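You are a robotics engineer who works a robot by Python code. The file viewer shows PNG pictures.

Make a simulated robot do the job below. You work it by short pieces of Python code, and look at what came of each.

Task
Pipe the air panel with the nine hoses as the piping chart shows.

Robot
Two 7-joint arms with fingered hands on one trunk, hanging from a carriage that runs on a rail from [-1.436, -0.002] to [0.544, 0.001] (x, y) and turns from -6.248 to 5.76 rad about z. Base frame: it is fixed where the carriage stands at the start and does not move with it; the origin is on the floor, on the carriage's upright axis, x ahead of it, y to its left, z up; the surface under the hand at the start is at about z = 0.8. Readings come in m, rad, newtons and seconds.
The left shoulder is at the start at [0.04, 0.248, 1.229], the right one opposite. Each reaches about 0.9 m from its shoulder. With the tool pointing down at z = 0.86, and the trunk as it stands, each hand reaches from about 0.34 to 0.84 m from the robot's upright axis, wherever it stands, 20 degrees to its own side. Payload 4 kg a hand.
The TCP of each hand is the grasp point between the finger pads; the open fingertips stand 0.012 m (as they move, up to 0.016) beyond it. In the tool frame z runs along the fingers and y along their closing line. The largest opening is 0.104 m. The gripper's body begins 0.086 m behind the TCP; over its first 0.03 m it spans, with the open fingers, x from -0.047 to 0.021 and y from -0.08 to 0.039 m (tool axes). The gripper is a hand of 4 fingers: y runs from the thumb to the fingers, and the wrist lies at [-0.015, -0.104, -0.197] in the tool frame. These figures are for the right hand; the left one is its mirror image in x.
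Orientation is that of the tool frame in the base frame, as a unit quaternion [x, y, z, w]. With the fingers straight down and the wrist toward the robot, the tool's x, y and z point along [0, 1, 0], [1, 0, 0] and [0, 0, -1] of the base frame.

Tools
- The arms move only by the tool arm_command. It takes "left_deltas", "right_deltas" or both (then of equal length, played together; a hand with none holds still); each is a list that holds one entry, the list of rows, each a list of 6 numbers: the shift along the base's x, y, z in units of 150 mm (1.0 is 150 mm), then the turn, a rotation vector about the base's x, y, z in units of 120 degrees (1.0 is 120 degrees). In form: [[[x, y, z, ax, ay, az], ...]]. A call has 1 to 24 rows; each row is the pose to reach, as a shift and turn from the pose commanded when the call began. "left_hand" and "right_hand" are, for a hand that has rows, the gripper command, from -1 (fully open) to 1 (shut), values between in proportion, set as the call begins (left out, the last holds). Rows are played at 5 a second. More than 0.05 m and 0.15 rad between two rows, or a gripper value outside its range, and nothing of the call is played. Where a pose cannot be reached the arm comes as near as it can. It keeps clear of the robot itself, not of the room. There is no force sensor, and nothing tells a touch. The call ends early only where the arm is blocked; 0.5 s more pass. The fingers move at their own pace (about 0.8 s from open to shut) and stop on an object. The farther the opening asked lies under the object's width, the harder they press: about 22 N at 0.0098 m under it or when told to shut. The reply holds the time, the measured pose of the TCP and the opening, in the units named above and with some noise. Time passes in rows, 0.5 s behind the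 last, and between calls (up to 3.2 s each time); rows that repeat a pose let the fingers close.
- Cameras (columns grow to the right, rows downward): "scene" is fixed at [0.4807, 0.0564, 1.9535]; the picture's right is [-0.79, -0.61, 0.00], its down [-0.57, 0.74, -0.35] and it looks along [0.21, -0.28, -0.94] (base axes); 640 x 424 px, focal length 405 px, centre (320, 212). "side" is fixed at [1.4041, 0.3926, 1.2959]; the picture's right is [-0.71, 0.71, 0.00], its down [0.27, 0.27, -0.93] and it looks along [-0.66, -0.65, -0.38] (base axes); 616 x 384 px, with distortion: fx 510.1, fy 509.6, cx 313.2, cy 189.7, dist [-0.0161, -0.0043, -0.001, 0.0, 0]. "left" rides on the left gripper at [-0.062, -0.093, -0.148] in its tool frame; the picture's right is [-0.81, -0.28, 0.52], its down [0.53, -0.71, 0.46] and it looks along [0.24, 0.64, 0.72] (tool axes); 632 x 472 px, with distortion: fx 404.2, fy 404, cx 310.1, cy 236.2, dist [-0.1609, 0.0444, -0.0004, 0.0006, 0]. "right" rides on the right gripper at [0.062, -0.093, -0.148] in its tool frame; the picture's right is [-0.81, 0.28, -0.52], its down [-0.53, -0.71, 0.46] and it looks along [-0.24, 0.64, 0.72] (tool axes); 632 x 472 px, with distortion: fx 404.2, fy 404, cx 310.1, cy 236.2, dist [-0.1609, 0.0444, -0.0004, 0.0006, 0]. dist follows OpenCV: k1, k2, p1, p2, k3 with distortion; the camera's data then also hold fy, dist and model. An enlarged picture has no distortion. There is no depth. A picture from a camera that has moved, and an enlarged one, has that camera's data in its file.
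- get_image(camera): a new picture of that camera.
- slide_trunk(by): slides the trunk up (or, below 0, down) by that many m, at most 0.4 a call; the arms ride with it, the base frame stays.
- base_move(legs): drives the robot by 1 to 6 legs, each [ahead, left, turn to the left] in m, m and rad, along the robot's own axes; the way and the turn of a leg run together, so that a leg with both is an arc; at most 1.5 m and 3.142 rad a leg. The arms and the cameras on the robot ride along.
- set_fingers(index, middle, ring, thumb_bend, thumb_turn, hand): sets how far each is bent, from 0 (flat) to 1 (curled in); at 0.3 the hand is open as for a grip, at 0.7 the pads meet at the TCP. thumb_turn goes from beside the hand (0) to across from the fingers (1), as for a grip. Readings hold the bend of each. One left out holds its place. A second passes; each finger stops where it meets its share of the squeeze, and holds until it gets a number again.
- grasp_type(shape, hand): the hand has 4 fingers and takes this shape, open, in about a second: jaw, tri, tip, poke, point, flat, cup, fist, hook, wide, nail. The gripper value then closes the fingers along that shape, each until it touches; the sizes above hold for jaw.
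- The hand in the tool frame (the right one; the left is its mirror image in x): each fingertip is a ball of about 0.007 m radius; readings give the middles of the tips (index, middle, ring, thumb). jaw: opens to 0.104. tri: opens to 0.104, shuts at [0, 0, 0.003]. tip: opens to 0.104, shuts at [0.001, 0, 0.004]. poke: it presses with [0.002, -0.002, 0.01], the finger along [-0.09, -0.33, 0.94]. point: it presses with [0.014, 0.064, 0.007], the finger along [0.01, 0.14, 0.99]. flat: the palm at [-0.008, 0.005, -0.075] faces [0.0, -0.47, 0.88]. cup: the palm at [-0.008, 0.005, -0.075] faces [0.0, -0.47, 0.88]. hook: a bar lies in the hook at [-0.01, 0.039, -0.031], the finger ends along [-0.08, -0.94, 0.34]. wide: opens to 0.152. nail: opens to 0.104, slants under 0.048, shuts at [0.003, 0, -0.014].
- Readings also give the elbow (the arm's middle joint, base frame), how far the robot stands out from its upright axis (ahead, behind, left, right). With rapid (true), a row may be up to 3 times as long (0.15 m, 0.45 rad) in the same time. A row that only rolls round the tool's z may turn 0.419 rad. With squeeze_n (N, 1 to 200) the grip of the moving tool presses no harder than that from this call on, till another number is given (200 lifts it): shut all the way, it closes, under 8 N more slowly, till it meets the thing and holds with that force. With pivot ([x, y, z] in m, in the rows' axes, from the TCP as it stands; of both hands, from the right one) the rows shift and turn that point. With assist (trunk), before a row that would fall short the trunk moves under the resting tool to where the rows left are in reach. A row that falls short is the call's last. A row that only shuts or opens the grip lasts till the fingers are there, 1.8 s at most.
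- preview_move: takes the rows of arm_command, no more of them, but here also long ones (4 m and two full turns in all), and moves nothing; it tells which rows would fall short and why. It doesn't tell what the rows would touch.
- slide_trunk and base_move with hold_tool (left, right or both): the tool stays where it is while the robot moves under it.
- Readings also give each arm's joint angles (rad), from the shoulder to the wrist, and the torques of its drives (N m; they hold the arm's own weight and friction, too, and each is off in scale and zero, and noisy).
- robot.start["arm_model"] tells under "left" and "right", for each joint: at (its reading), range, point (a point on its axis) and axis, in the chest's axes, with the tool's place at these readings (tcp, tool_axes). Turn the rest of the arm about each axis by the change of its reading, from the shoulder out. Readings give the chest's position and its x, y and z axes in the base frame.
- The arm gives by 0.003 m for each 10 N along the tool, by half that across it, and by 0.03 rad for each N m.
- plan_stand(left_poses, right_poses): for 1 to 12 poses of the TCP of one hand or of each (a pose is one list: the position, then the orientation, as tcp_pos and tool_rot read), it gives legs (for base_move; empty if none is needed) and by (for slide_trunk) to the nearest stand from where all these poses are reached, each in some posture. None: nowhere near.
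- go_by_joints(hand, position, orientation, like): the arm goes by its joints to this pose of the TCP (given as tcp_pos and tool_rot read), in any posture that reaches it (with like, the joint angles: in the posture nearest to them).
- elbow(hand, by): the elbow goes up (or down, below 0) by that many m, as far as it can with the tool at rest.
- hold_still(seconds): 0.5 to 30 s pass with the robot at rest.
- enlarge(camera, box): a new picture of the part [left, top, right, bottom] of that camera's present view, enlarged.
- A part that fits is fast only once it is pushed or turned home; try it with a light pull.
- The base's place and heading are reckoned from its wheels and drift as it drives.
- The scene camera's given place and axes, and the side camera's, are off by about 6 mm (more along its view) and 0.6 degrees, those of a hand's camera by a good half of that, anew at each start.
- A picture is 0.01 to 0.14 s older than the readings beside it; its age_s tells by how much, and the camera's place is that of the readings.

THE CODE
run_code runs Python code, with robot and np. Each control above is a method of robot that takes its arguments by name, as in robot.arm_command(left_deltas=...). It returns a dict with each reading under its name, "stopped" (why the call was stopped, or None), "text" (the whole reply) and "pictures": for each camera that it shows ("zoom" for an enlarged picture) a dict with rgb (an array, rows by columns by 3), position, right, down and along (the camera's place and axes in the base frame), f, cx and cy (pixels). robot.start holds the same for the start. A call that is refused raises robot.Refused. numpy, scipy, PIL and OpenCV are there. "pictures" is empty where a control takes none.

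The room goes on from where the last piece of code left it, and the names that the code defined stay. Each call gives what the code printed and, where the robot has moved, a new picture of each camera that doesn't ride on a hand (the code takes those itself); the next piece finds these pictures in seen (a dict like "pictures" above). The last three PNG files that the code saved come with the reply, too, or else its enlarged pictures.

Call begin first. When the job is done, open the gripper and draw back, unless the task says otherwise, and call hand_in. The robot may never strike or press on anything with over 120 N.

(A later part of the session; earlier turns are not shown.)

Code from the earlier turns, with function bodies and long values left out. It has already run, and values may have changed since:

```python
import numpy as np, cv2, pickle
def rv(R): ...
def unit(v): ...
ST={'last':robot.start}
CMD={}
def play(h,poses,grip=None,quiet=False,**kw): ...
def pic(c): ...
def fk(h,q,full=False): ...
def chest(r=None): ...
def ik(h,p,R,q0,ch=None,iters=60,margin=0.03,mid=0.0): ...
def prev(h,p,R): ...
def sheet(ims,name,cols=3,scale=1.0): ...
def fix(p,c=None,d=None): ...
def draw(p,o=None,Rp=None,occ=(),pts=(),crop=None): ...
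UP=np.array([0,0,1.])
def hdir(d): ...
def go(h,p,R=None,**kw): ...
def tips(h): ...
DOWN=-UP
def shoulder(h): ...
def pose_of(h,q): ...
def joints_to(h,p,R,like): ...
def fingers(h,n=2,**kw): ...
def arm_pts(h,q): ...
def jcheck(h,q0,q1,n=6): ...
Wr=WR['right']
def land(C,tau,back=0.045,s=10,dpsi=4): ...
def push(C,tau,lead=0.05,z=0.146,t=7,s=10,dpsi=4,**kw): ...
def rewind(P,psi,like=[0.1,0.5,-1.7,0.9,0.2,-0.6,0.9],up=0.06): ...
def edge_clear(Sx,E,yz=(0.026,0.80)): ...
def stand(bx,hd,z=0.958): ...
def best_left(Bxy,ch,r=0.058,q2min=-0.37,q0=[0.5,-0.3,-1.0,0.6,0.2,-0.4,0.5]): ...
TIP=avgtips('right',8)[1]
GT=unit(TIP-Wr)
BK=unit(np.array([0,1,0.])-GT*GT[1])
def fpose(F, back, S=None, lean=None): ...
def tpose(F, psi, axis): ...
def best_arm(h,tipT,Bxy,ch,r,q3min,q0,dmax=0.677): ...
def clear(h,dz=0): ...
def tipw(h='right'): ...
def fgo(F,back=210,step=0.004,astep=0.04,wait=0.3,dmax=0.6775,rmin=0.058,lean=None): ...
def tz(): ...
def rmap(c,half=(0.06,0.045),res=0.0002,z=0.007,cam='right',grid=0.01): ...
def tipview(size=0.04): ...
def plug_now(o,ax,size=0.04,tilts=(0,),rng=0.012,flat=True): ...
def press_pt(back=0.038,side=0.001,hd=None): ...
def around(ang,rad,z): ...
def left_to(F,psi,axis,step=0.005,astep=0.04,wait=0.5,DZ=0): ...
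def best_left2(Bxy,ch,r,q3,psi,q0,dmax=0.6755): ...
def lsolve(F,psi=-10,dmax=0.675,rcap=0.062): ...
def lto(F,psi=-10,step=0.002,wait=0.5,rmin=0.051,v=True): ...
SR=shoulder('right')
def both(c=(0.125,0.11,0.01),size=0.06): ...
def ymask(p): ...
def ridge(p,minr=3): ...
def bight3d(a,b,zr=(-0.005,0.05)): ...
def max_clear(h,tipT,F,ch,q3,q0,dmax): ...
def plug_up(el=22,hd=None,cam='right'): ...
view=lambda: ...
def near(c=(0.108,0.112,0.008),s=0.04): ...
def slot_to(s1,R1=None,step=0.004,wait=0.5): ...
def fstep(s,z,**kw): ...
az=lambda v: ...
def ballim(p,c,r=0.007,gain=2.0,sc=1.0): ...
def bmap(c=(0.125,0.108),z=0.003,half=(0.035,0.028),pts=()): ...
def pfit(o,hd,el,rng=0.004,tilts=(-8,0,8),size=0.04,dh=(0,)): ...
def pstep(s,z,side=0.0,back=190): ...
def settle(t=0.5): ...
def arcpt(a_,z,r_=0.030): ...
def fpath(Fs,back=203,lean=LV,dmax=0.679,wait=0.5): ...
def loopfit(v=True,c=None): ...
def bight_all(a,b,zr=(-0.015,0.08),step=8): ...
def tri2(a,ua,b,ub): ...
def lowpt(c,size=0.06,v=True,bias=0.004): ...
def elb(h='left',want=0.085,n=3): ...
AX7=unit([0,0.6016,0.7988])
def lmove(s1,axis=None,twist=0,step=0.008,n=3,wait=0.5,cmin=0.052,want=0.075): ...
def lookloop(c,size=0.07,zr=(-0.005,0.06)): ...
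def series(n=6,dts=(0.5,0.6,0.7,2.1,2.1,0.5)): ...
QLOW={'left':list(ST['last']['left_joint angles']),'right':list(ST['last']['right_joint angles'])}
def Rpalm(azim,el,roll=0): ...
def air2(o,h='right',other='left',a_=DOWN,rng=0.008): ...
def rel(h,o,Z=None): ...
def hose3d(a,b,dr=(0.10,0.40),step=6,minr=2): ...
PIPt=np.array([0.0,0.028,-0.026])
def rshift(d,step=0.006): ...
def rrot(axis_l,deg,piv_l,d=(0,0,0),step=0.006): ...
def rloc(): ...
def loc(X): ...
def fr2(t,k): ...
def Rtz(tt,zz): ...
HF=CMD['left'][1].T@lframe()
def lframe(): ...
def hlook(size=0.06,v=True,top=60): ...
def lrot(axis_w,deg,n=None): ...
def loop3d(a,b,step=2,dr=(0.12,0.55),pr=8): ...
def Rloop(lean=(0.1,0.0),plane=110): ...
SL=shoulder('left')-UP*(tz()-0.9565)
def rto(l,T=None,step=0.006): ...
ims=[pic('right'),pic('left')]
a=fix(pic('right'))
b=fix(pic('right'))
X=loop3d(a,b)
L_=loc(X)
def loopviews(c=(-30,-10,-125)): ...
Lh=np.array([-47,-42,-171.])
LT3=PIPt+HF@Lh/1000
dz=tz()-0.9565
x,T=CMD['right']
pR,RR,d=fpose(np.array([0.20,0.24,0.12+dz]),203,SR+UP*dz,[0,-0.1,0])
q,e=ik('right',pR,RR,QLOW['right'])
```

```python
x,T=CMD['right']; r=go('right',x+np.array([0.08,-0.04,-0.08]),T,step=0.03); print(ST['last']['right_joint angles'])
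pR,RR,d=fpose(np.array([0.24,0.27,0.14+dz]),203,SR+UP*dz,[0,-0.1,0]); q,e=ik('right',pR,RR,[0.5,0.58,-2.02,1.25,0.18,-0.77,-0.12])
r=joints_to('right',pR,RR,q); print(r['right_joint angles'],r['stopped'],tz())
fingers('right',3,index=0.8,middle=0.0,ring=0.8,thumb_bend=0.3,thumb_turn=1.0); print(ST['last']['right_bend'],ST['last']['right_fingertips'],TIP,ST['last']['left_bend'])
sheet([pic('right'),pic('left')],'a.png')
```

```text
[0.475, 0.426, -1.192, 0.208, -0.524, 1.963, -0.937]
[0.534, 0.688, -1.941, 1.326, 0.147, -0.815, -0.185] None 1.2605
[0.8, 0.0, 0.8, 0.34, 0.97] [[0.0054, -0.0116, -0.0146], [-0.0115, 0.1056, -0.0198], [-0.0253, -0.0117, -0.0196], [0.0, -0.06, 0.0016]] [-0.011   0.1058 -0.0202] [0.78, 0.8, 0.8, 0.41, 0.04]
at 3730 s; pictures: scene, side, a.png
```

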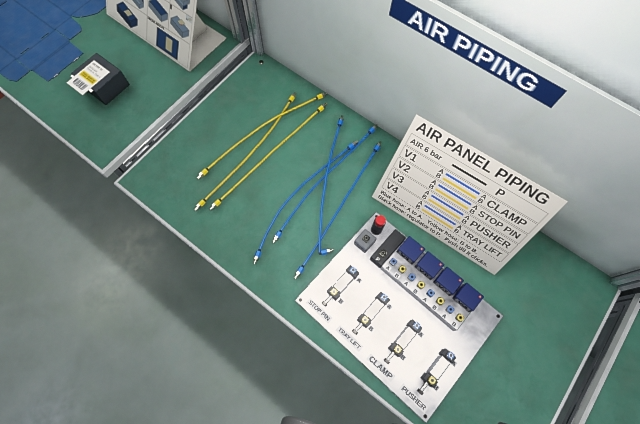

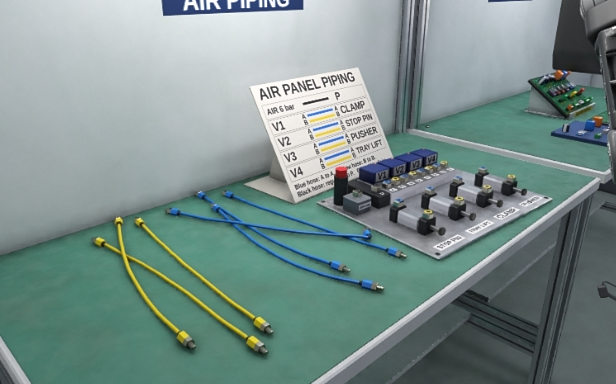

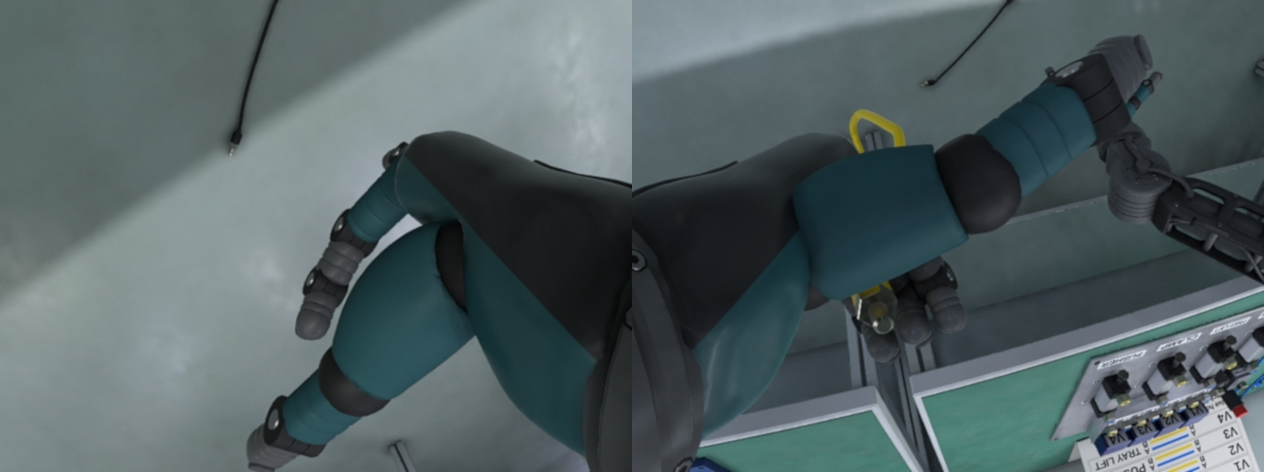

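```python
for lean in [(0.05,0),(0.15,0),(0.1,-0.1)]:
  for pl in (100,112,125):
    R_=Rloop(lean,pl); p_=np.array([0.103,0.101,0.003])-R_@LT3; w_=p_+R_@(Wr*[-1,1,1])
    print(lean,pl,'PIP',np.round(p_+R_@PIPt,3),'axis',np.round(R_@AX7,2),'wrist',np.round(w_,3),'d',round(np.linalg.norm(w_-SL),3),'cam',np.round(p_+R_@np.array([-0.062,-0.093,-0.148]),3),'thumb',np.round(p_+R_@np.array(ST['last']['left_fingertips'][3]),3))
R_=Rloop((0.12,0),110); p_=np.array([0.02,0.19,0.07+dz])-R_@LT3
q,e=ik('left',p_,R_,ST['last']['left_joint angles']); print(np.round(q,2),e); q2,e=ik('left',p_,R_,QLOW['left']); print(np.round(q2,2),e); print(ST['last']['left_joint angles']); print(prev('left',p_,R_)[:300])
jcheck('left',ST['last']['left_joint angles'],q)
```

```text
(0.05, 0) 100 PIP [0.094 0.101 0.185] axis [ 0.59 -0.36 -0.72] wrist [-0.044  0.167  0.339] d 0.67 cam [0.046 0.186 0.34 ] thumb [0.132 0.186 0.252]
(0.05, 0) 112 PIP [0.094 0.101 0.185] axis [ 0.65 -0.23 -0.72] wrist [-0.055  0.138  0.339] d 0.662 cam [0.03  0.176 0.339] thumb [0.113 0.193 0.252]
(0.05, 0) 125 PIP [0.094 0.101 0.185] axis [ 0.69 -0.09 -0.72] wrist [-0.059  0.106  0.339] d 0.655 cam [0.014 0.161 0.338] thumb [0.092 0.195 0.25 ]
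(0.15, 0) 100 PIP [0.076 0.101 0.183] axis [ 0.66 -0.36 -0.66] wrist [-0.076  0.167  0.323] d 0.675 cam [0.013 0.186 0.332] thumb [0.107 0.186 0.254]
(0.15, 0) 112 PIP [0.076 0.101 0.183] axis [ 0.72 -0.24 -0.65] wrist [-0.087  0.139  0.322] d 0.669 cam [-0.003  0.176  0.33 ] thumb [0.089 0.193 0.251]
(0.15, 0) 125 PIP [0.076 0.101 0.183] axis [ 0.76 -0.09 -0.65] wrist [-0.092  0.106  0.321] d 0.663 cam [-0.018  0.162  0.328] thumb [0.068 0.195 0.248]
(0.1, -0.1) 100 PIP [0.085 0.119 0.183] axis [ 0.62 -0.43 -0.65] wrist [-0.06   0.2    0.324] d 0.688 cam [0.031 0.219 0.326] thumb [0.12  0.21  0.244]
(0.1, -0.1) 112 PIP [0.085 0.119 0.183] axis [ 0.69 -0.31 -0.66] wrist [-0.071  0.172  0.325] d 0.676 cam [0.014 0.209 0.326] thumb [0.102 0.217 0.241]
(0.1, -0.1) 125 PIP [0.085 0.119 0.183] axis [ 0.72 -0.16 -0.67] wrist [-0.076  0.139  0.328] d 0.666 cam [-0.002  0.194  0.326] thumb [0.08  0.219 0.239]
[ 0.42  0.37 -1.7   1.09 -1.13  0.51 -2.39] 2.102950449196045e-05
[ 0.82  0.13 -2.54  1.09 -2.63 -0.37 -0.22] 1.1073489346324547e-05
[1.281, 0.393, -1.7, 1.278, -0.96, 1.525, -1.946]
every row is in reach
left fingertips at the last pose, as now bent (base frame): [[0.012, 0.173, 0.59], [-0.002, 0.165, 0.586], [-0.013, 0.155, 0.584], [0.018, 0.281, 0.624]]
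[-0.05  0.39  0.94] elb [-0.38  0.31  1.17] wr [-0.15  0.55  1.06]
[-0.02  0.37  0.85] elb [-0.38  0.29  1.12] wr [-0.15  0.52  0.97]
[-0.    0.34  0.78] elb [-0.37  0.26  1.07] wr [-0.15  0.47  0.88]
[0.01 0.29 0.7 ] elb [-0.37  0.23  1.03] wr [-0.16  0.4   0.81]
[0.02 0.24 0.64] elb [-0.36  0.19  1.  ] wr [-0.16  0.32  0.75]
[0.02 0.17 0.58] elb [-0.36  0.14  0.97] wr [-0.16  0.23  0.7 ]
at 3730 s; pictures: scene, side
```

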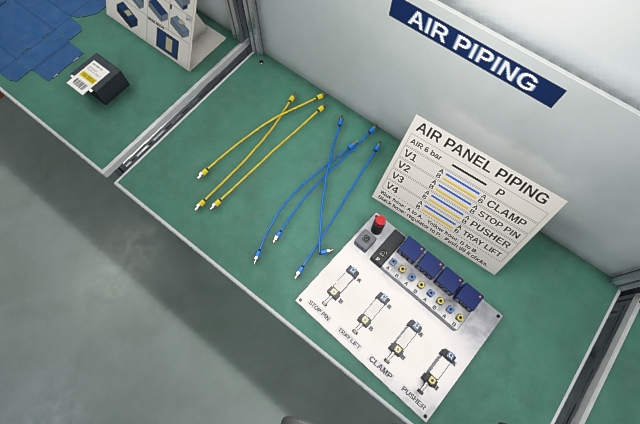

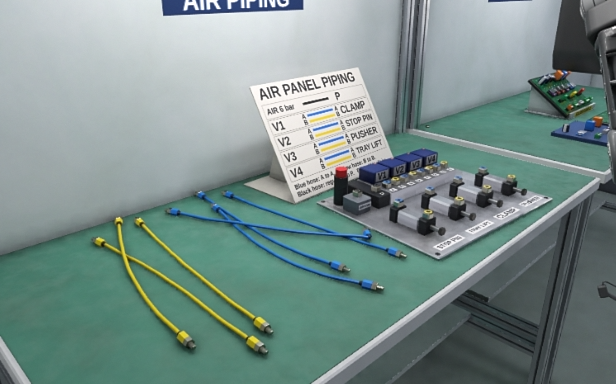

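```python
from scipy.optimize import least_squares
def ikq3(h,p,R,q0,q3):
    def res(v):
        q=np.r_[v[:2],q3,v[2:]]; x,T=pose_of(h,q); return np.r_[x-p,0.25*rv(T@R.T)]
    s=least_squares(res,np.r_[q0[:2],q0[3:]]); return np.r_[s.x[:2],q3,s.x[2:]],np.linalg.norm(s.fun)
for B_,lean,pl in [((0.02,0.19,0.07),(0.12,0),110),((0.06,0.12,0.02),(0.12,0),110),((0.103,0.101,0.003),(0.12,0),110),((0.103,0.101,0.003),(0.12,0),100),((0.103,0.101,0.003),(0.12,0),122)]:
    R_=Rloop(lean,pl); p_=np.array(B_)+UP*dz-R_@LT3; q0=np.array([0.42,0.37,-1.7,1.09,-1.13,0.51,-2.39]); print(B_,pl)
    for q3 in (-1.7,-1.9,-2.1,-2.3,-2.5):
        q0,e=ikq3('left',p_,R_,q0,q3); el,wr=arm_pts('left',q0); print('  ',np.round(q0,2),round(e,4),'clear',round(edge_clear(SL,np.array(el)-UP*dz),3))
```

```text
(0.02, 0.19, 0.07) 110
   [ 0.42  0.37 -1.7   1.09 -1.13  0.51 -2.39] 0.0 clear 0.055
   [ 0.53  0.35 -1.9   1.09 -0.86  0.43 -2.51] 0.0 clear 0.065
   [ 0.63  0.3  -2.1   1.09 -0.51  0.37 -2.7 ] 0.0 clear 0.079
   [ 0.72  0.24 -2.3   1.09 -0.06  0.34 -2.99] 0.0 clear 0.091
   [ 0.8   0.15 -2.5   1.09  0.43  0.36 -3.31] 0.0 clear 0.099
(0.06, 0.12, 0.02) 110
   [ 0.27  0.18 -1.7   0.82 -1.    0.45 -2.63] 0.0 clear 0.034
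   [ 0.35  0.16 -1.9   0.82 -0.69  0.39 -2.76] 0.0 clear 0.043
   [ 0.43  0.13 -2.1   0.82 -0.33  0.36 -2.95] 0.0 clear 0.053
   [ 0.5   0.08 -2.3   0.82  0.09  0.35 -3.18] 0.0 clear 0.063
   [ 0.56  0.01 -2.5   0.82  0.5   0.37 -3.41] 0.0 clear 0.067
(0.103, 0.101, 0.003) 110
   [ 0.21 -0.02 -1.7   0.54 -0.86  0.47 -2.79] 0.0 clear 0.028
   [ 0.27 -0.03 -1.9   0.54 -0.58  0.44 -2.89] 0.0 clear 0.034
   [ 0.32 -0.05 -2.1   0.54 -0.27  0.42 -3.01] 0.0 clear 0.039
   [ 0.37 -0.09 -2.3   0.54  0.06  0.41 -3.14] 0.0 clear 0.043
   [ 0.41 -0.13 -2.5   0.54  0.39  0.42 -3.27] 0.0 clear 0.049
(0.103, 0.101, 0.003) 100
   [ 0.24 -0.09 -1.7   0.42 -0.98  0.6  -2.82] 0.0 clear 0.034
   [ 0.28 -0.1  -1.9   0.42 -0.74  0.57 -2.87] 0.0 clear 0.034
   [ 0.32 -0.12 -2.1   0.42 -0.48  0.55 -2.93] 0.0 clear 0.039
   [ 0.36 -0.15 -2.3   0.42 -0.21  0.53 -3.01] 0.0 clear 0.045
   [ 0.39 -0.18 -2.5   0.42  0.07  0.53 -3.09] 0.0 clear 0.045
(0.103, 0.101, 0.003) 122
   [ 0.17  0.04 -1.7   0.63 -0.6   0.34 -2.9 ] 0.0 clear 0.019
   [ 0.23  0.02 -1.9   0.63 -0.23  0.31 -3.08] 0.0 clear 0.028
   [ 0.3  -0.01 -2.1   0.63  0.16  0.31 -3.29] 0.0 clear 0.034
   [ 0.35 -0.05 -2.3   0.63  0.54  0.33 -3.47] 0.0 clear 0.043
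   [ 0.4  -0.1  -2.5   0.63  0.88  0.37 -3.61] 0.0 clear 0.047
at 3730 s; pictures: none, as the robot has not moved
```

```python
p,R=CMD['left']; P0=p+R@PIPt; Fr=lframe(); print(np.round(Fr,2),GT,BK)
FD=unit(np.array([0,0.1058-0.041,-0.0202+0.075])); print(FD)   # flat finger direction, roughly
def Rfing(d,back):
    return fr2(d,back)@fr2(FD,BK).T
qn=np.array(ST['last']['right_joint angles'])
for dl in [(0,-1,0),(0.2,-1,-0.2),(-0.3,-1,-0.3)]:
  for bl in [(0,0,1),(-1,0,1),(-1,0,0),(1,0,1),(1,0,0)]:
    T1=Rfing(Fr@np.array(dl),Fr@np.array(bl)); o=[]
    for tl in [(-65,-50,-65),(45,-50,-35)]:
        x1=P0+Fr@np.array(tl)/1000-T1@TIP; q,e=ik('right',x1,T1,qn); o+=[np.round(q,2),round(e,3)]
    print(dl,bl,*o)
```

```text
[[ 0.43  0.88 -0.19]
 [-0.81  0.47  0.36]
 [ 0.41 -0.    0.91]] [0.0146 0.7647 0.6443] [-0.0173  0.6444 -0.7645]
[0.     0.7636 0.6457]
(0, -1, 0) (0, 0, 1) [ 0.86  0.09 -1.59  0.39  2.68 -1.54 -1.85] 0.0 [ 0.92  0.64 -1.66  1.36  2.69 -1.15 -1.68] 0.0
(0, -1, 0) (-1, 0, 1) [ 0.84  0.11 -1.51  0.41  2.61 -1.7  -1.07] 0.0 [ 0.84  0.65 -1.55  1.36  2.65 -1.33 -0.88] 0.0
(0, -1, 0) (-1, 0, 0) [ 0.8   0.13 -1.35  0.46  2.61 -1.8  -0.24] 0.0 [ 0.76  0.65 -1.44  1.38  2.72 -1.43 -0.09] 0.0
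(0, -1, 0) (1, 0, 1) [ 1.04  0.03 -2.5   0.43  0.58  1.4   0.34] 0.0 [ 1.38  0.45 -2.41  1.37  0.43  1.01  0.18] 0.0
(0, -1, 0) (1, 0, 0) [ 0.97  0.12 -2.02  0.49  0.25  1.34 -0.37] 0.0 [ 1.17  0.6  -2.05  1.39  0.23  0.96 -0.46] 0.0
(0.2, -1, -0.2) (0, 0, 1) [ 0.97  0.08 -1.69  0.45  2.57 -1.59 -1.84] 0.028 [ 1.03  0.48 -1.69  1.17  2.56 -1.39 -1.64] 0.0
(0.2, -1, -0.2) (-1, 0, 1) [ 0.94 -0.05 -1.56  0.2   2.47 -1.91 -1.09] 0.03 [ 0.96  0.49 -1.57  1.17  2.52 -1.58 -0.82] 0.0
(0.2, -1, -0.2) (-1, 0, 0) [ 0.96 -0.04 -1.81  0.2   2.83 -1.98 -0.28] 0.023 [ 0.87  0.49 -1.44  1.19  2.58 -1.68  0.03] 0.0
(0.2, -1, -0.2) (1, 0, 1) [ 0.96  0.1  -1.66  0.49  2.64 -1.44 -2.56] 0.029 [ 0.97  0.49 -1.58  1.18  2.53 -1.26 -2.36] 0.0
(0.2, -1, -0.2) (1, 0, 0) [ 1.16  0.04 -2.38  0.57  0.4   1.39 -0.36] 0.031 [ 1.39  0.33 -2.36  1.19  0.34  1.17 -0.44] 0.0
(-0.3, -1, -0.3) (0, 0, 1) [ 0.94  0.54 -1.58  1.28  2.28 -0.95 -1.29] 0.0 [ 1.01  0.86 -1.63  1.8   2.2  -0.81 -1.09] 0.0
(-0.3, -1, -0.3) (-1, 0, 1) [ 0.85  0.54 -1.44  1.28  2.27 -1.12 -0.57] 0.0 [ 0.88  0.86 -1.48  1.81  2.24 -0.98 -0.4 ] 0.0
(-0.3, -1, -0.3) (-1, 0, 0) [ 0.77  0.53 -1.32  1.3   2.33 -1.2   0.14] 0.0 [ 0.78  0.86 -1.36  1.82  2.35 -1.03  0.27] 0.0
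(-0.3, -1, -0.3) (1, 0, 1) [ 1.13  0.51 -1.87  1.29  2.65 -0.67 -2.28] 0.0 [ 1.09  0.85 -1.73  1.81  2.25 -0.6  -1.92] 0.0
(-0.3, -1, -0.3) (1, 0, 0) [ 1.39  0.39 -2.31  1.3   0.47  0.64 -0.58] 0.0 [ 1.62  0.65 -2.41  1.82  0.55  0.46 -0.73] 0.0
at 3730 s; pictures: none, as the robot has not moved
```

```python
p,R=CMD['left']; r=go('left',p+np.array([0.03,-0.05,-0.04]),R,step=0.01); 
p,R=CMD['left']; P0=p+R@PIPt; Fr=lframe(); TF=Rfing(Fr@np.array([-0.08,-1,0]),Fr@np.array([1,0,0]))
x1=P0+Fr@np.array([-0.075,0.075,-0.075])-TF@TIP; q,e=ik('right',x1,TF,[0.97,0.12,-2.02,0.49,0.25,1.34,-0.37]); print(np.round(q,2),e)
jcheck('right',ST['last']['right_joint angles'],q); print(np.round(P0,3),np.round(p+R@LT3,3),np.round(x1+TF@TIP,3))
for t in np.linspace(0,1,6):
    x_,T_=pose_of('right',np.array(ST['last']['right_joint angles'])*(1-t)+q*t); print(loc(x_+T_@TIP))
```

```text
[ 0.87  0.26 -2.03  0.32  0.26  1.53 -0.46] 0.009941727551281586
[0.32 0.28 0.52] elb [0.41 0.2  1.02] wr [0.24 0.23 0.72]
[0.25 0.35 0.49] elb [0.38 0.22 1.02] wr [0.25 0.29 0.7 ]
[0.18 0.42 0.5 ] elb [0.36 0.24 1.02] wr [0.25 0.35 0.7 ]
[0.12 0.47 0.55] elb [0.33 0.26 1.02] wr [0.26 0.42 0.72]
[0.08 0.51 0.63] elb [0.3  0.28 1.03] wr [0.27 0.48 0.75]
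[0.05 0.53 0.74] elb [0.27 0.3  1.04] wr [0.27 0.54 0.79]
[-0.027  0.369  0.868] [-0.052  0.325  0.693] [0.021 0.437 0.769]
[  21.  190. -473.]
[ -59.  142. -437.]
[-113.  102. -367.]
[-133.   73. -273.]
[-117.   61. -170.]
[-68.  70. -71.]
at 3732 s; pictures: scene, side
```

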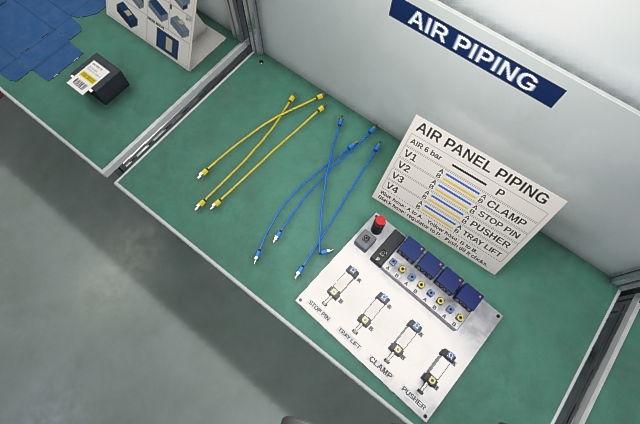

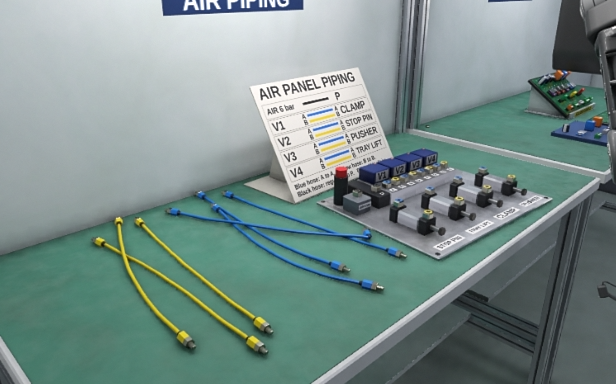

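```python
p,R=CMD['left']; r=go('left',p+np.array([0.0,-0.03,0.0]),R,step=0.01); 
p,R=CMD['left']; P0=p+R@PIPt; Fr=lframe(); TF=Rfing(Fr@np.array([-0.12,-1,-0.08]),Fr@np.array([1,0,0]))
x1=P0+Fr@np.array([-0.068,0.07,-0.06])-TF@TIP; q,e=ik('right',x1,TF,[0.97,0.12,-2.02,0.49,0.25,1.34,-0.37]); print(np.round(q,2),e)
if e<0.001:
    r=joints_to('right',x1,TF,q); print(r['right_joint angles'],r['stopped'],tz(),loc(tipw()))
sheet([pic('right'),pic('left')],'a.png')
```

```text
[ 1.02  0.52 -2.07  0.9   0.21  1.2  -0.53] 0.00013747538809700648
[0.988, 0.538, -1.983, 0.901, 0.126, 1.196, -0.492] None 1.2605 [-68.  70. -59.]
at 3737 s; pictures: scene, side, a.png
```

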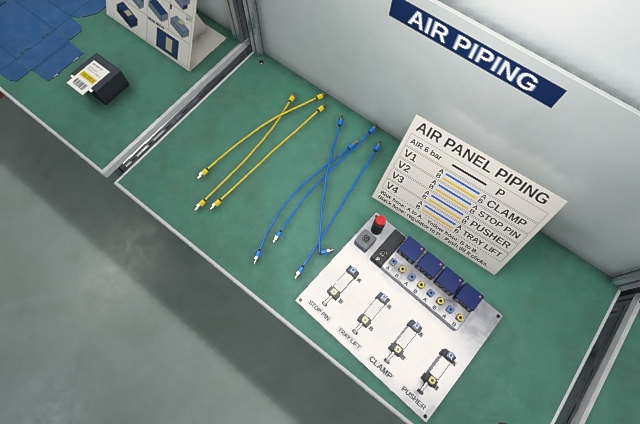

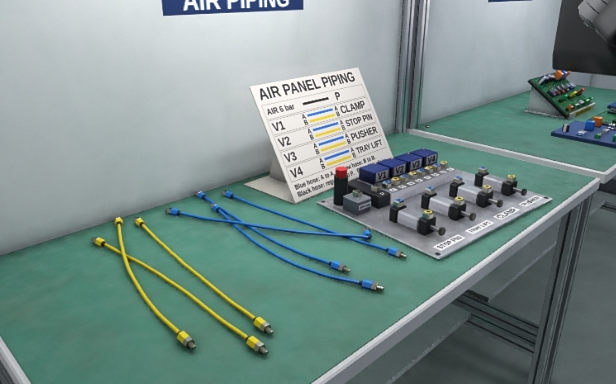

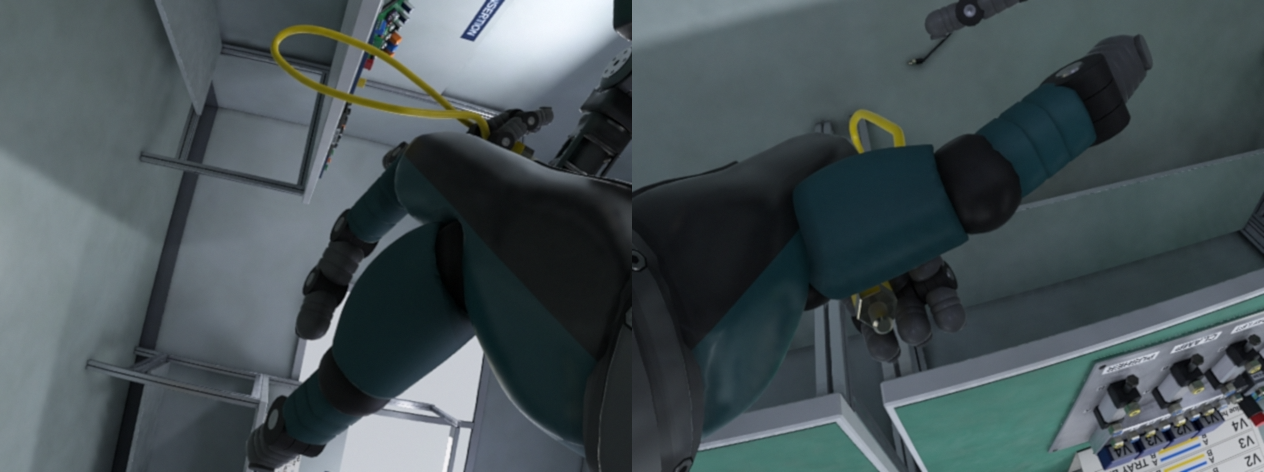

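```python
def tipto(l,step=0.008):
    p,R=CMD['left']; T=CMD['right'][1]; r=go('right',p+R@PIPt+lframe()@(np.array(l)/1000)-T@TIP,T,step=step)
    if r is None or r['bad']: raise RuntimeError('arm')
tipto((-70,-48,-62)); settle(0.5); ims=[pic('right'),pic('left')]
for ang in (-25,0,25,45):
    tipto((80*np.sin(np.radians(ang))-8,-48,-80*np.cos(np.radians(ang))-4),step=0.006); settle(0.5); print(ang,ST['last']['left_bend'],ST['last']['right_bend'])
    if ang in(0,45): ims+=[pic('right'),pic('left')]
sheet([ims[0],ims[2],ims[4],ims[1],ims[3],ims[5]],'a.png')
```

```text
-25 [0.78, 0.8, 0.8, 0.41, 0.04] [0.8, 0.0, 0.8, 0.34, 0.97]
0 [0.78, 0.81, 0.8, 0.41, 0.04] [0.8, 0.0, 0.8, 0.34, 0.97]
25 [0.78, 0.8, 0.8, 0.41, 0.04] [0.8, 0.0, 0.8, 0.34, 0.97]
45 [0.78, 0.81, 0.8, 0.41, 0.04] [0.8, 0.0, 0.8, 0.34, 0.97]
at 3750 s; pictures: scene, side, a.png
```

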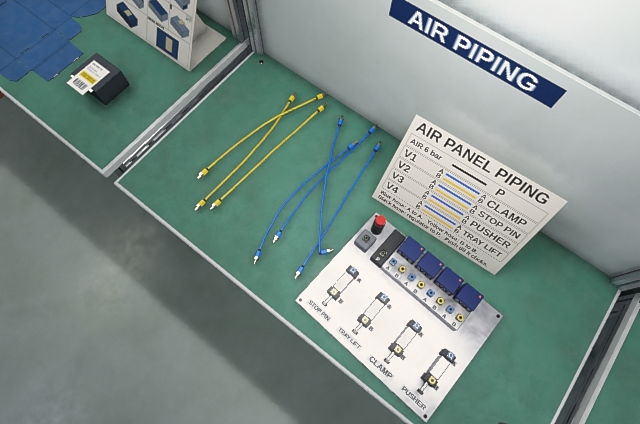

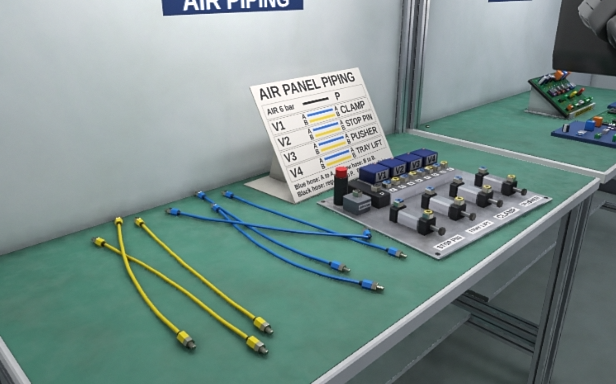

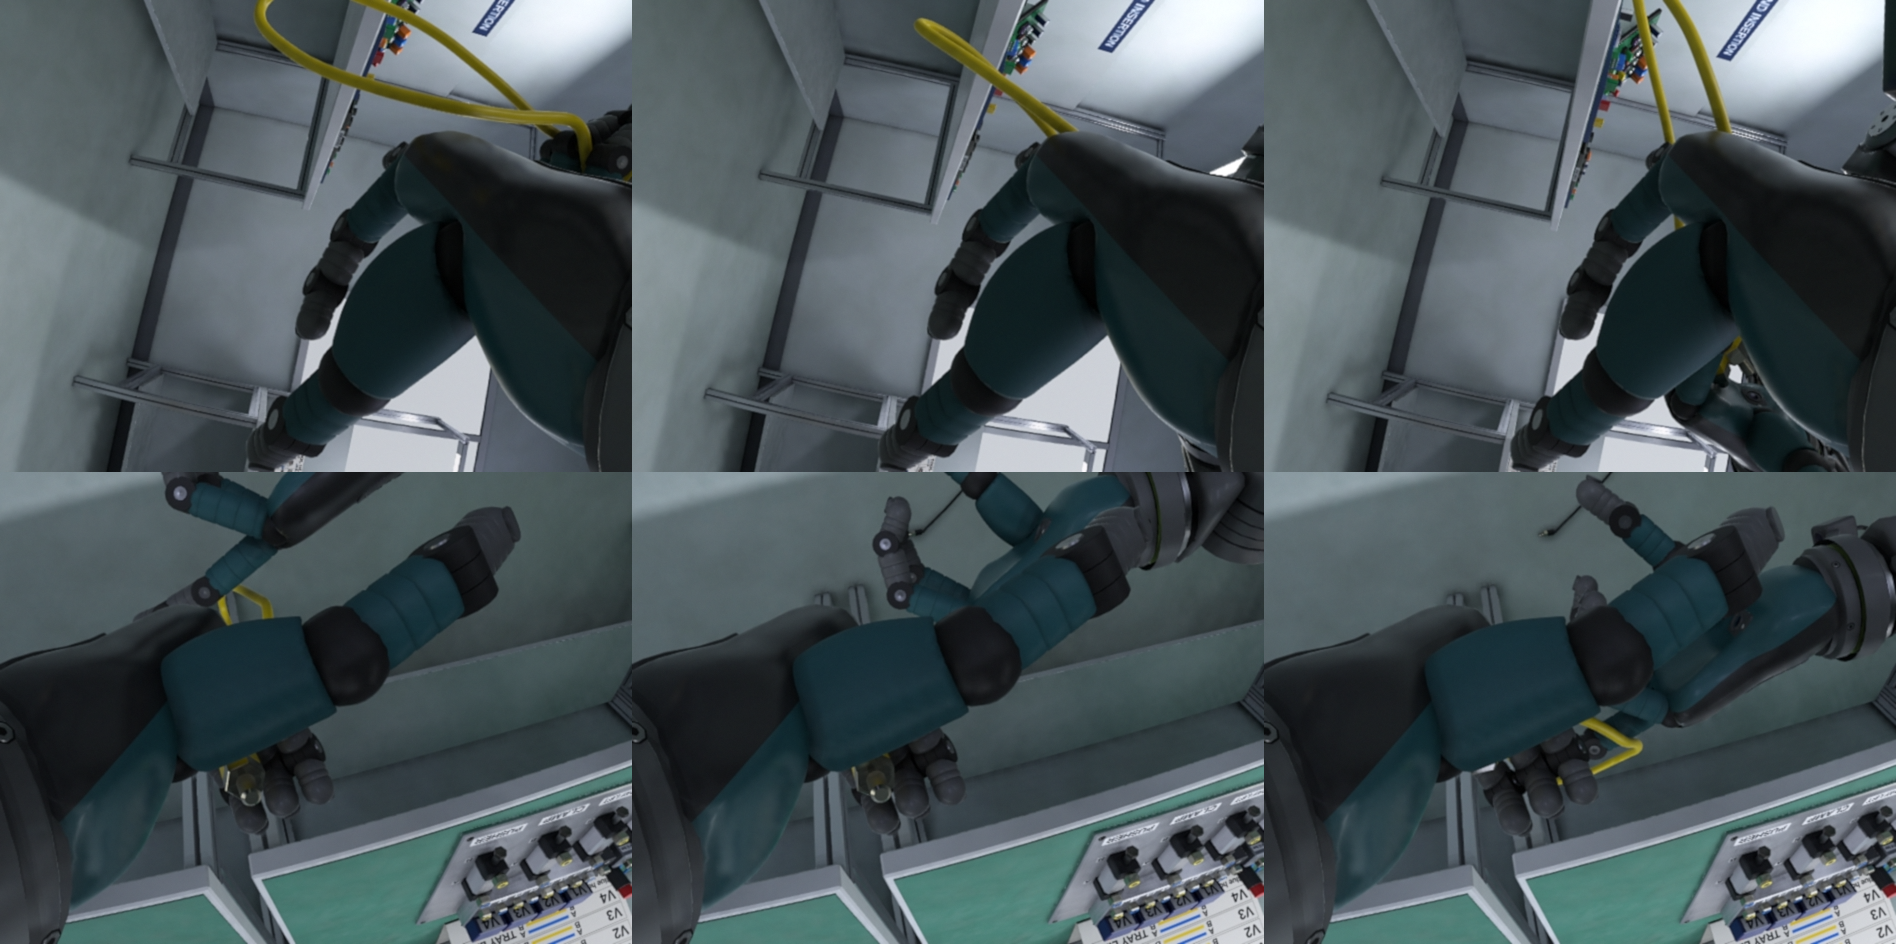

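```python
def tiparc(ang,n=-48,r_=80): tipto((r_*np.sin(np.radians(ang))-8,n,-r_*np.cos(np.radians(ang))-4),step=0.006)
tiparc(62); settle(5); print(ST['last']['left_bend']); ims=[pic('right'),pic('left')]
for ang in (35,5,-25): tiparc(ang)
tipto((-45,85,-75),step=0.012); settle(1.5); a=fix(pic('right')); c=pic('left')
tipto((15,95,-100),step=0.012); settle(1); b=fix(pic('right'))
X=loop3d(a,b,dr=(0.2,0.5)); L_=loc(X); print(L_[np.argsort(-L_[:,2])][::4].astype(int).tolist()); print(ST['last']['left_bend'])
sheet(ims+[c,draw(a,pts=list(X[::2])),draw(b,pts=list(X[::2]))],'a.png')
```

```text
[0.78, 0.8, 0.8, 0.41, 0.04]
[[34, -46, -77], [35, -41, -81], [-24, -17, -85], [36, -43, -88], [-24, -19, -93], [38, -46, -103], [-23, -30, -105], [39, -61, -106], [39, -52, -108], [-20, 5, -110], [-21, -20, -112], [38, -44, -115], [39, -45, -121], [-19, -41, -127], [-18, -40, -130], [-17, -42, -132], [-16, -43, -135], [38, -50, -138], [-12, -50, -143], [-10, -59, -146], [37, -53, -149], [-8, -56, -151], [36, -53, -153], [-4, -61, -156], [-2, -61, -158], [31, -50, -161], [30, -51, -162], [3, -64, -164], [28, -55, -165], [31, -66, -166], [13, -28, -167], [22, -49, -168], [8, -45, -168], [8, -65, -169], [21, -49, -169], [18, -53, -170], [11, -67, -170], [10, -95, -170], [11, -89, -171], [12, -90, -172]]
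[0.78, 0.8, 0.8, 0.41, 0.04]
at 3769 s; pictures: scene, side, a.png
```

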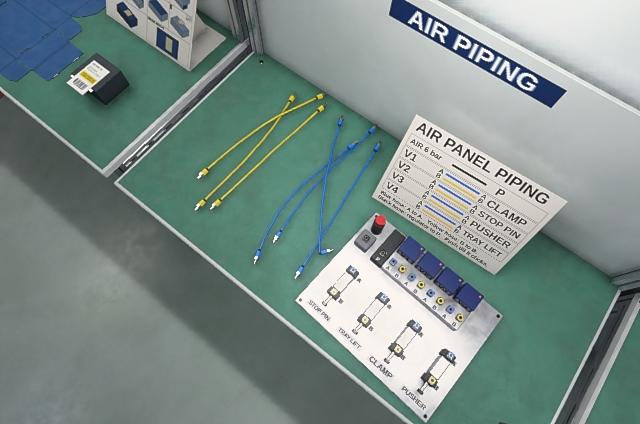

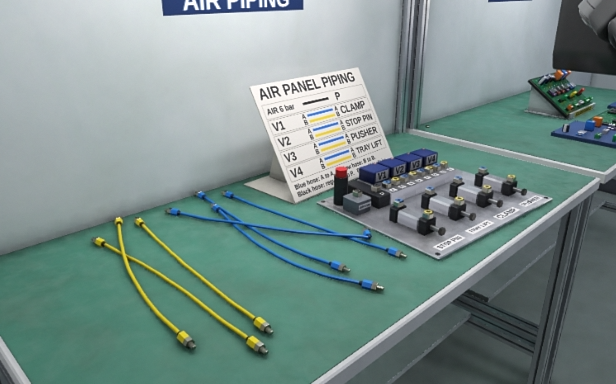

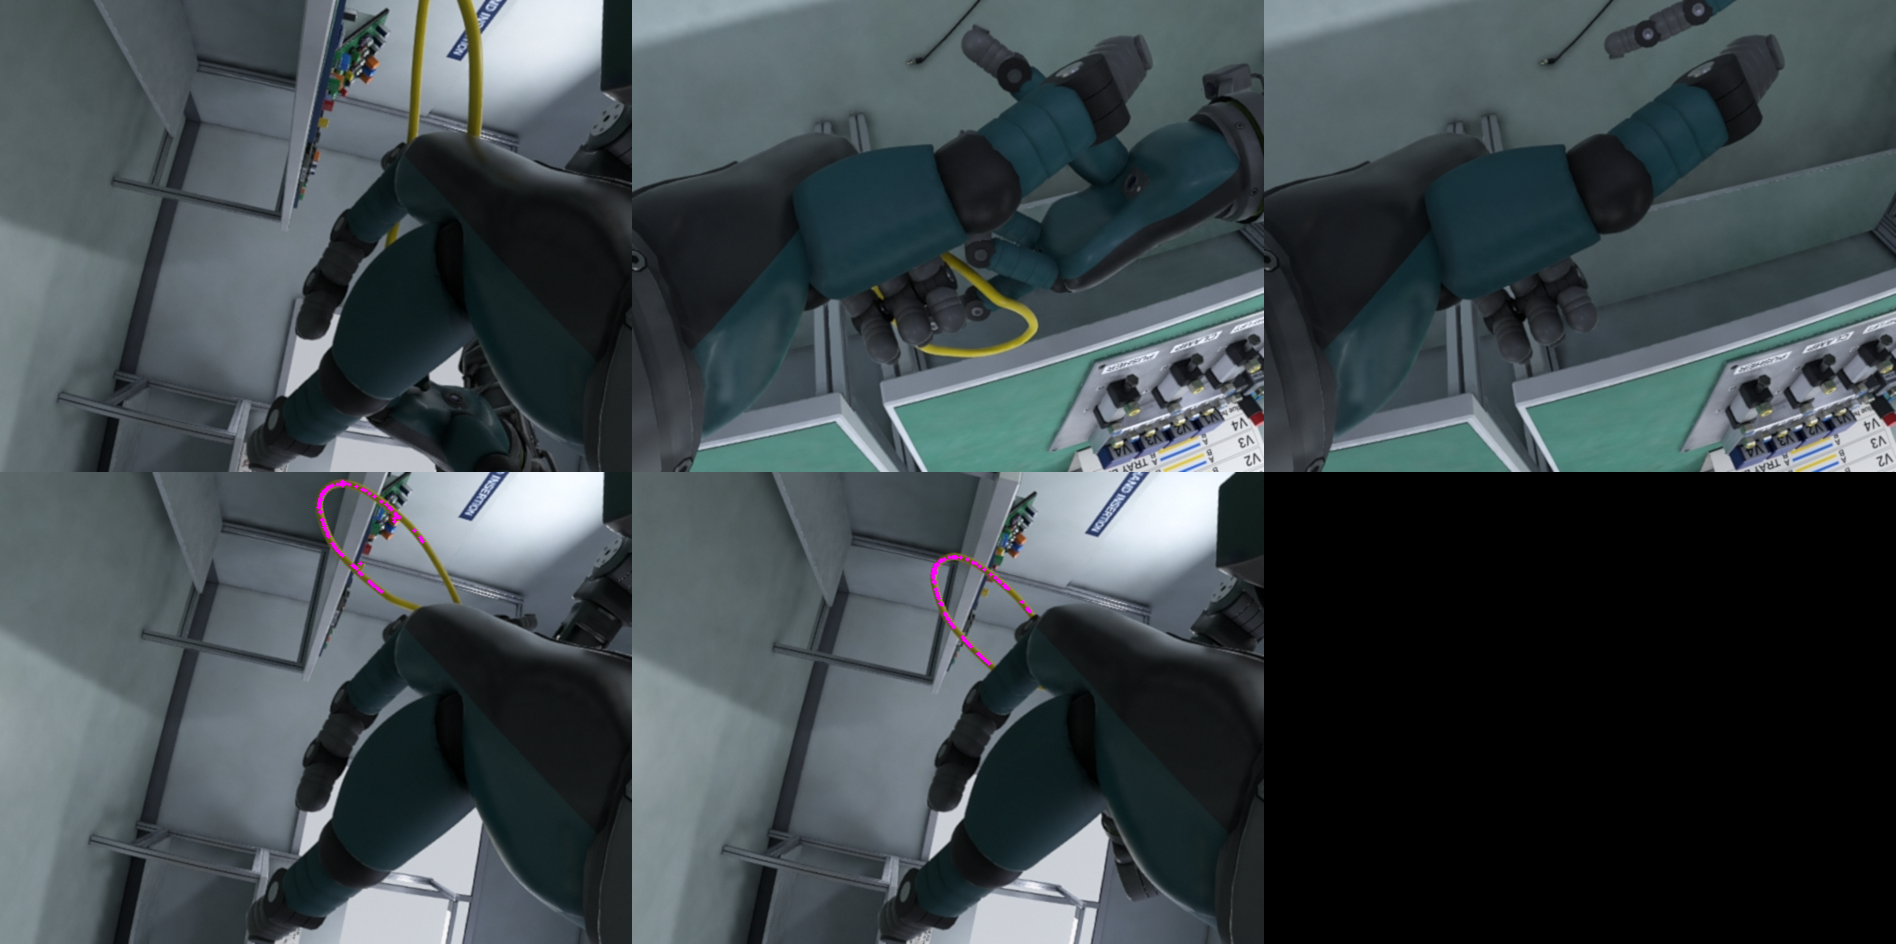

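```python
def evalL(Lh_,Dh_,lean,pl,B_=(0.103,0.101,0.003),q3=-2.3):
    R_=fr2((lean[0],lean[1],-1),hdir(pl))@fr2(Lh_,Dh_).T@HF.T; lt=PIPt+HF@np.array(Lh_)/1000; p_=np.array(B_)-R_@lt; w_=p_+R_@(Wr*[-1,1,1]); d=np.linalg.norm(w_-SL)
    if d>0.678: return f'{lean} {pl} d {d:.3f} too far'
    out=[]
    for q0 in ([0.42,0.1,q3,0.8,-1.13,0.51,-2.39],[0.42,0.1,q3,0.8,1.5,-0.51,0.5],[0.42,0.1,q3,0.8,-1.8,-0.51,-0.5],[0.42,0.1,q3,0.8,1.5,0.51,1.5]):
        q,e=ikq3('left',p_+UP*dz,R_,np.array(q0),q3); q[4:]=(q[4:]+np.pi)%(2*np.pi)-np.pi
        if e<1e-3 and not any(np.abs(q-o).max()<0.05 for o in out): out.append(q)
    c,C=chest(); el=c+C@fk('left',out[0],True)[2][3]
    return f"{lean} {pl} d {d:.3f} clear {edge_clear(SL,el-UP*dz):.3f} PIP {np.round(p_+R_@PIPt,3)} wr {np.round(w_,3)} g {np.round((R_@HF).T@DOWN,2)} q {np.round(out[0][:4],2)} "+' '.join(str(np.round(o[4:],2)) for o in out)
for nm,Lh_,Dh_ in [('now',(15,-58,-170.),(-1,0.08,0)),('bent',(25,30,-175.),(-1,0.08,0))]:
    print(nm)
    for lean in [(0.1,0),(0.25,0),(0.1,0.12),(0.25,0.12)]:
        for pl in (85,105,125): print(evalL(np.array(Lh_),np.array(Dh_,float),lean,pl))
```

```text
now
(0.1, 0) 85 d 0.661 clear 0.058 PIP [0.085 0.101 0.182] wr [-0.011  0.172  0.364] g [ 0.08 -0.41 -0.91] q [ 0.45 -0.16 -2.3   0.64] [-1.22  0.39 -2.66] [ 1.92 -0.39  0.48]
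(0.1, 0) 105 d 0.649 clear 0.057 PIP [0.085 0.101 0.182] wr [-0.03   0.141  0.362] g [ 0.05 -0.41 -0.91] q [ 0.45 -0.09 -2.3   0.77] [-1.47  0.18 -2.12] [ 1.67 -0.18  1.02]
(0.1, 0) 125 d 0.642 clear 0.052 PIP [0.085 0.101 0.182] wr [-0.038  0.106  0.361] g [ 0.02 -0.39 -0.92] q [ 0.42 -0.04 -2.3   0.84] [ 0.05 -0.12  2.91] [-3.09  0.12 -0.23]
(0.25, 0) 85 d 0.662 clear 0.055 PIP [0.059 0.101 0.178] wr [-0.062  0.172  0.343] g [ 0.08 -0.54 -0.84] q [ 0.44 -0.08 -2.3   0.62] [-0.68  0.36  3.01] [ 2.47 -0.36 -0.14]
(0.25, 0) 105 d 0.655 clear 0.052 PIP [0.059 0.101 0.178] wr [-0.081  0.142  0.339] g [ 0.   -0.53 -0.85] q [ 0.42 -0.02 -2.3   0.71] [-0.19  0.21  2.81] [ 2.95 -0.21 -0.34]
(0.25, 0) 125 d 0.649 clear 0.047 PIP [0.059 0.101 0.178] wr [-0.089  0.107  0.337] g [-0.07 -0.5  -0.87] q [ 0.39  0.02 -2.3   0.77] [-2.16 -0.16 -1.23] [0.99 0.16 1.91]
(0.1, 0.12) 85 d 0.647 clear 0.056 PIP [0.085 0.08  0.181] wr [-0.012  0.128  0.369] g [ 0.2  -0.41 -0.89] q [ 0.44 -0.11 -2.3   0.79] [-1.89  0.28 -2.05] [ 1.25 -0.28  1.09]
(0.1, 0.12) 105 d 0.641 clear 0.051 PIP [0.085 0.08  0.181] wr [-0.031  0.097  0.364] g [ 0.16 -0.44 -0.88] q [ 0.41 -0.05 -2.3   0.85] [ 0.42 -0.17  2.18] [-2.72  0.17 -0.96]
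(0.1, 0.12) 125 d 0.639 clear 0.042 PIP [0.085 0.08  0.181] wr [-0.038  0.062  0.359] g [ 0.11 -0.46 -0.88] q [ 0.35 -0.03 -2.3   0.86] [-0.43 -0.27 -2.99] [2.71 0.27 0.15]
(0.25, 0.12) 85 d 0.648 clear 0.053 PIP [0.06  0.08  0.177] wr [-0.064  0.128  0.349] g [ 0.19 -0.54 -0.82] q [ 0.43 -0.02 -2.3   0.78] [-1.06  0.14 -2.96] [ 2.09 -0.14  0.18]
(0.25, 0.12) 105 d 0.646 clear 0.047 PIP [0.06  0.08  0.177] wr [-0.081  0.099  0.341] g [ 0.11 -0.56 -0.82] q [ 0.39  0.02 -2.3   0.8 ] [-2.1  -0.08 -1.65] [1.04 0.08 1.49]
(0.25, 0.12) 125 d 0.647 clear 0.038 PIP [0.06  0.08  0.177] wr [-0.088  0.065  0.335] g [ 0.02 -0.56 -0.83] q [ 0.33  0.03 -2.3   0.79] [-1.46 -0.25 -2.02] [1.68 0.25 1.12]
bent
(0.1, 0) 85 d 0.677 clear 0.041 PIP [0.085 0.101 0.181] wr [0.084 0.158 0.391] g [ 0.14  0.07 -0.99] q [ 0.33 -0.43 -2.3   0.33] [-1.81  0.8  -1.96] [ 1.33 -0.8   1.18]
(0.1, 0) 105 d 0.669 clear 0.052 PIP [0.085 0.101 0.181] wr [0.063 0.161 0.389] g [ 0.11  0.07 -0.99] q [ 0.41 -0.33 -2.3   0.52] [-1.75  0.71 -1.61] [ 1.39 -0.71  1.53]
(0.1, 0) 125 d 0.660 clear 0.058 PIP [0.085 0.101 0.181] wr [0.043 0.157 0.387] g [ 0.08  0.09 -0.99] q [ 0.45 -0.25 -2.3   0.65] [-1.74  0.6  -1.26] [ 1.4  -0.6   1.88]
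(0.25, 0) 85 d 0.656 clear 0.060 PIP [0.06  0.101 0.177] wr [0.027 0.158 0.384] g [ 0.14 -0.08 -0.99] q [ 0.47 -0.21 -2.3   0.7 ] [-1.87  0.64 -1.86] [ 1.28 -0.64  1.28]
(0.25, 0) 105 d 0.652 clear 0.062 PIP [0.06  0.101 0.177] wr [0.008 0.161 0.379] g [ 0.06 -0.06 -1.  ] q [ 0.48 -0.16 -2.3   0.74] [-1.74  0.54 -1.65] [ 1.4  -0.54  1.49]
(0.25, 0) 125 d 0.648 clear 0.063 PIP [0.06  0.101 0.177] wr [-0.011  0.157  0.374] g [-0.02 -0.02 -1.  ] q [ 0.49 -0.12 -2.3   0.78] [-1.66  0.43 -1.41] [ 1.48 -0.43  1.73]
(0.1, 0.12) 85 d 0.665 clear 0.044 PIP [0.085 0.08  0.18 ] wr [0.083 0.112 0.395] g [ 0.26  0.07 -0.96] q [ 0.35 -0.34 -2.3   0.58] [-2.15  0.79 -1.59] [ 0.99 -0.79  1.55]
(0.1, 0.12) 105 d 0.657 clear 0.050 PIP [0.085 0.08  0.18 ] wr [0.063 0.115 0.393] g [ 0.21  0.03 -0.98] q [ 0.39 -0.27 -2.3   0.69] [-2.12  0.69 -1.26] [ 1.02 -0.69  1.88]
(0.1, 0.12) 125 d 0.649 clear 0.053 PIP [0.085 0.08  0.18 ] wr [0.042 0.111 0.391] g [ 0.17  0.02 -0.99] q [ 0.42 -0.21 -2.3   0.78] [-2.17  0.58 -0.88] [ 0.98 -0.58  2.26]
(0.25, 0.12) 85 d 0.644 clear 0.056 PIP [0.06  0.08  0.176] wr [0.027 0.113 0.388] g [ 0.25 -0.08 -0.97] q [ 0.44 -0.17 -2.3   0.82] [-2.25  0.64 -1.5 ] [ 0.9  -0.64  1.64]
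(0.25, 0.12) 105 d 0.640 clear 0.057 PIP [0.06  0.08  0.176] wr [0.007 0.116 0.383] g [ 0.16 -0.1  -0.98] q [ 0.45 -0.12 -2.3   0.86] [-2.19  0.52 -1.23] [ 0.95 -0.52  1.91]
(0.25, 0.12) 125 d 0.636 clear 0.057 PIP [0.06  0.08  0.176] wr [-0.012  0.112  0.378] g [ 0.07 -0.09 -0.99] q [ 0.45 -0.08 -2.3   0.89] [-2.22  0.4  -0.9 ] [ 0.92 -0.4   2.24]
at 3769 s; pictures: none, as the robot has not moved
```

```python
Lh=np.array([15,-58,-170.]); Dh=np.array([-1,0.08,0.]); LT3=PIPt+HF@Lh/1000
tipto((15,130,-130),step=0.02)
fingers('left',4,thumb_turn=1.0,thumb_bend=0.3); print(ST['last']['left_bend'],loc(tips('left')).tolist()); ims=[pic('left')]
R_=Rloop((0.12,0),90); p,R=CMD['left']; P0=p+R@PIPt; p_=P0+np.array([0,0,0.0])-R_@PIPt
print(prev('left',p_,R_)[:200],np.round(ik('left',p_,R_,ST['last']['left_joint angles'])[0],2))
sheet(ims+[pic('right')],'a.png')
```

```text
[0.78, 0.8, 0.8, 0.36, 0.98] [[31.0, 3.0, 24.0], [26.0, -12.0, 28.0], [24.0, -27.0, 32.0], [65.0, -3.0, 64.0]]
every row is in reach
left fingertips at the last pose, as now bent (base frame): [[-0.03, 0.305, 0.891], [-0.045, 0.308, 0.889], [-0.061, 0.31, 0.885], [-0.048, 0.266, 0.921]] [ 1.23  0.61 -1.78  1.86 -1.44  0.99 -2.13]
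at 3774 s; pictures: scene, side, a.png
```

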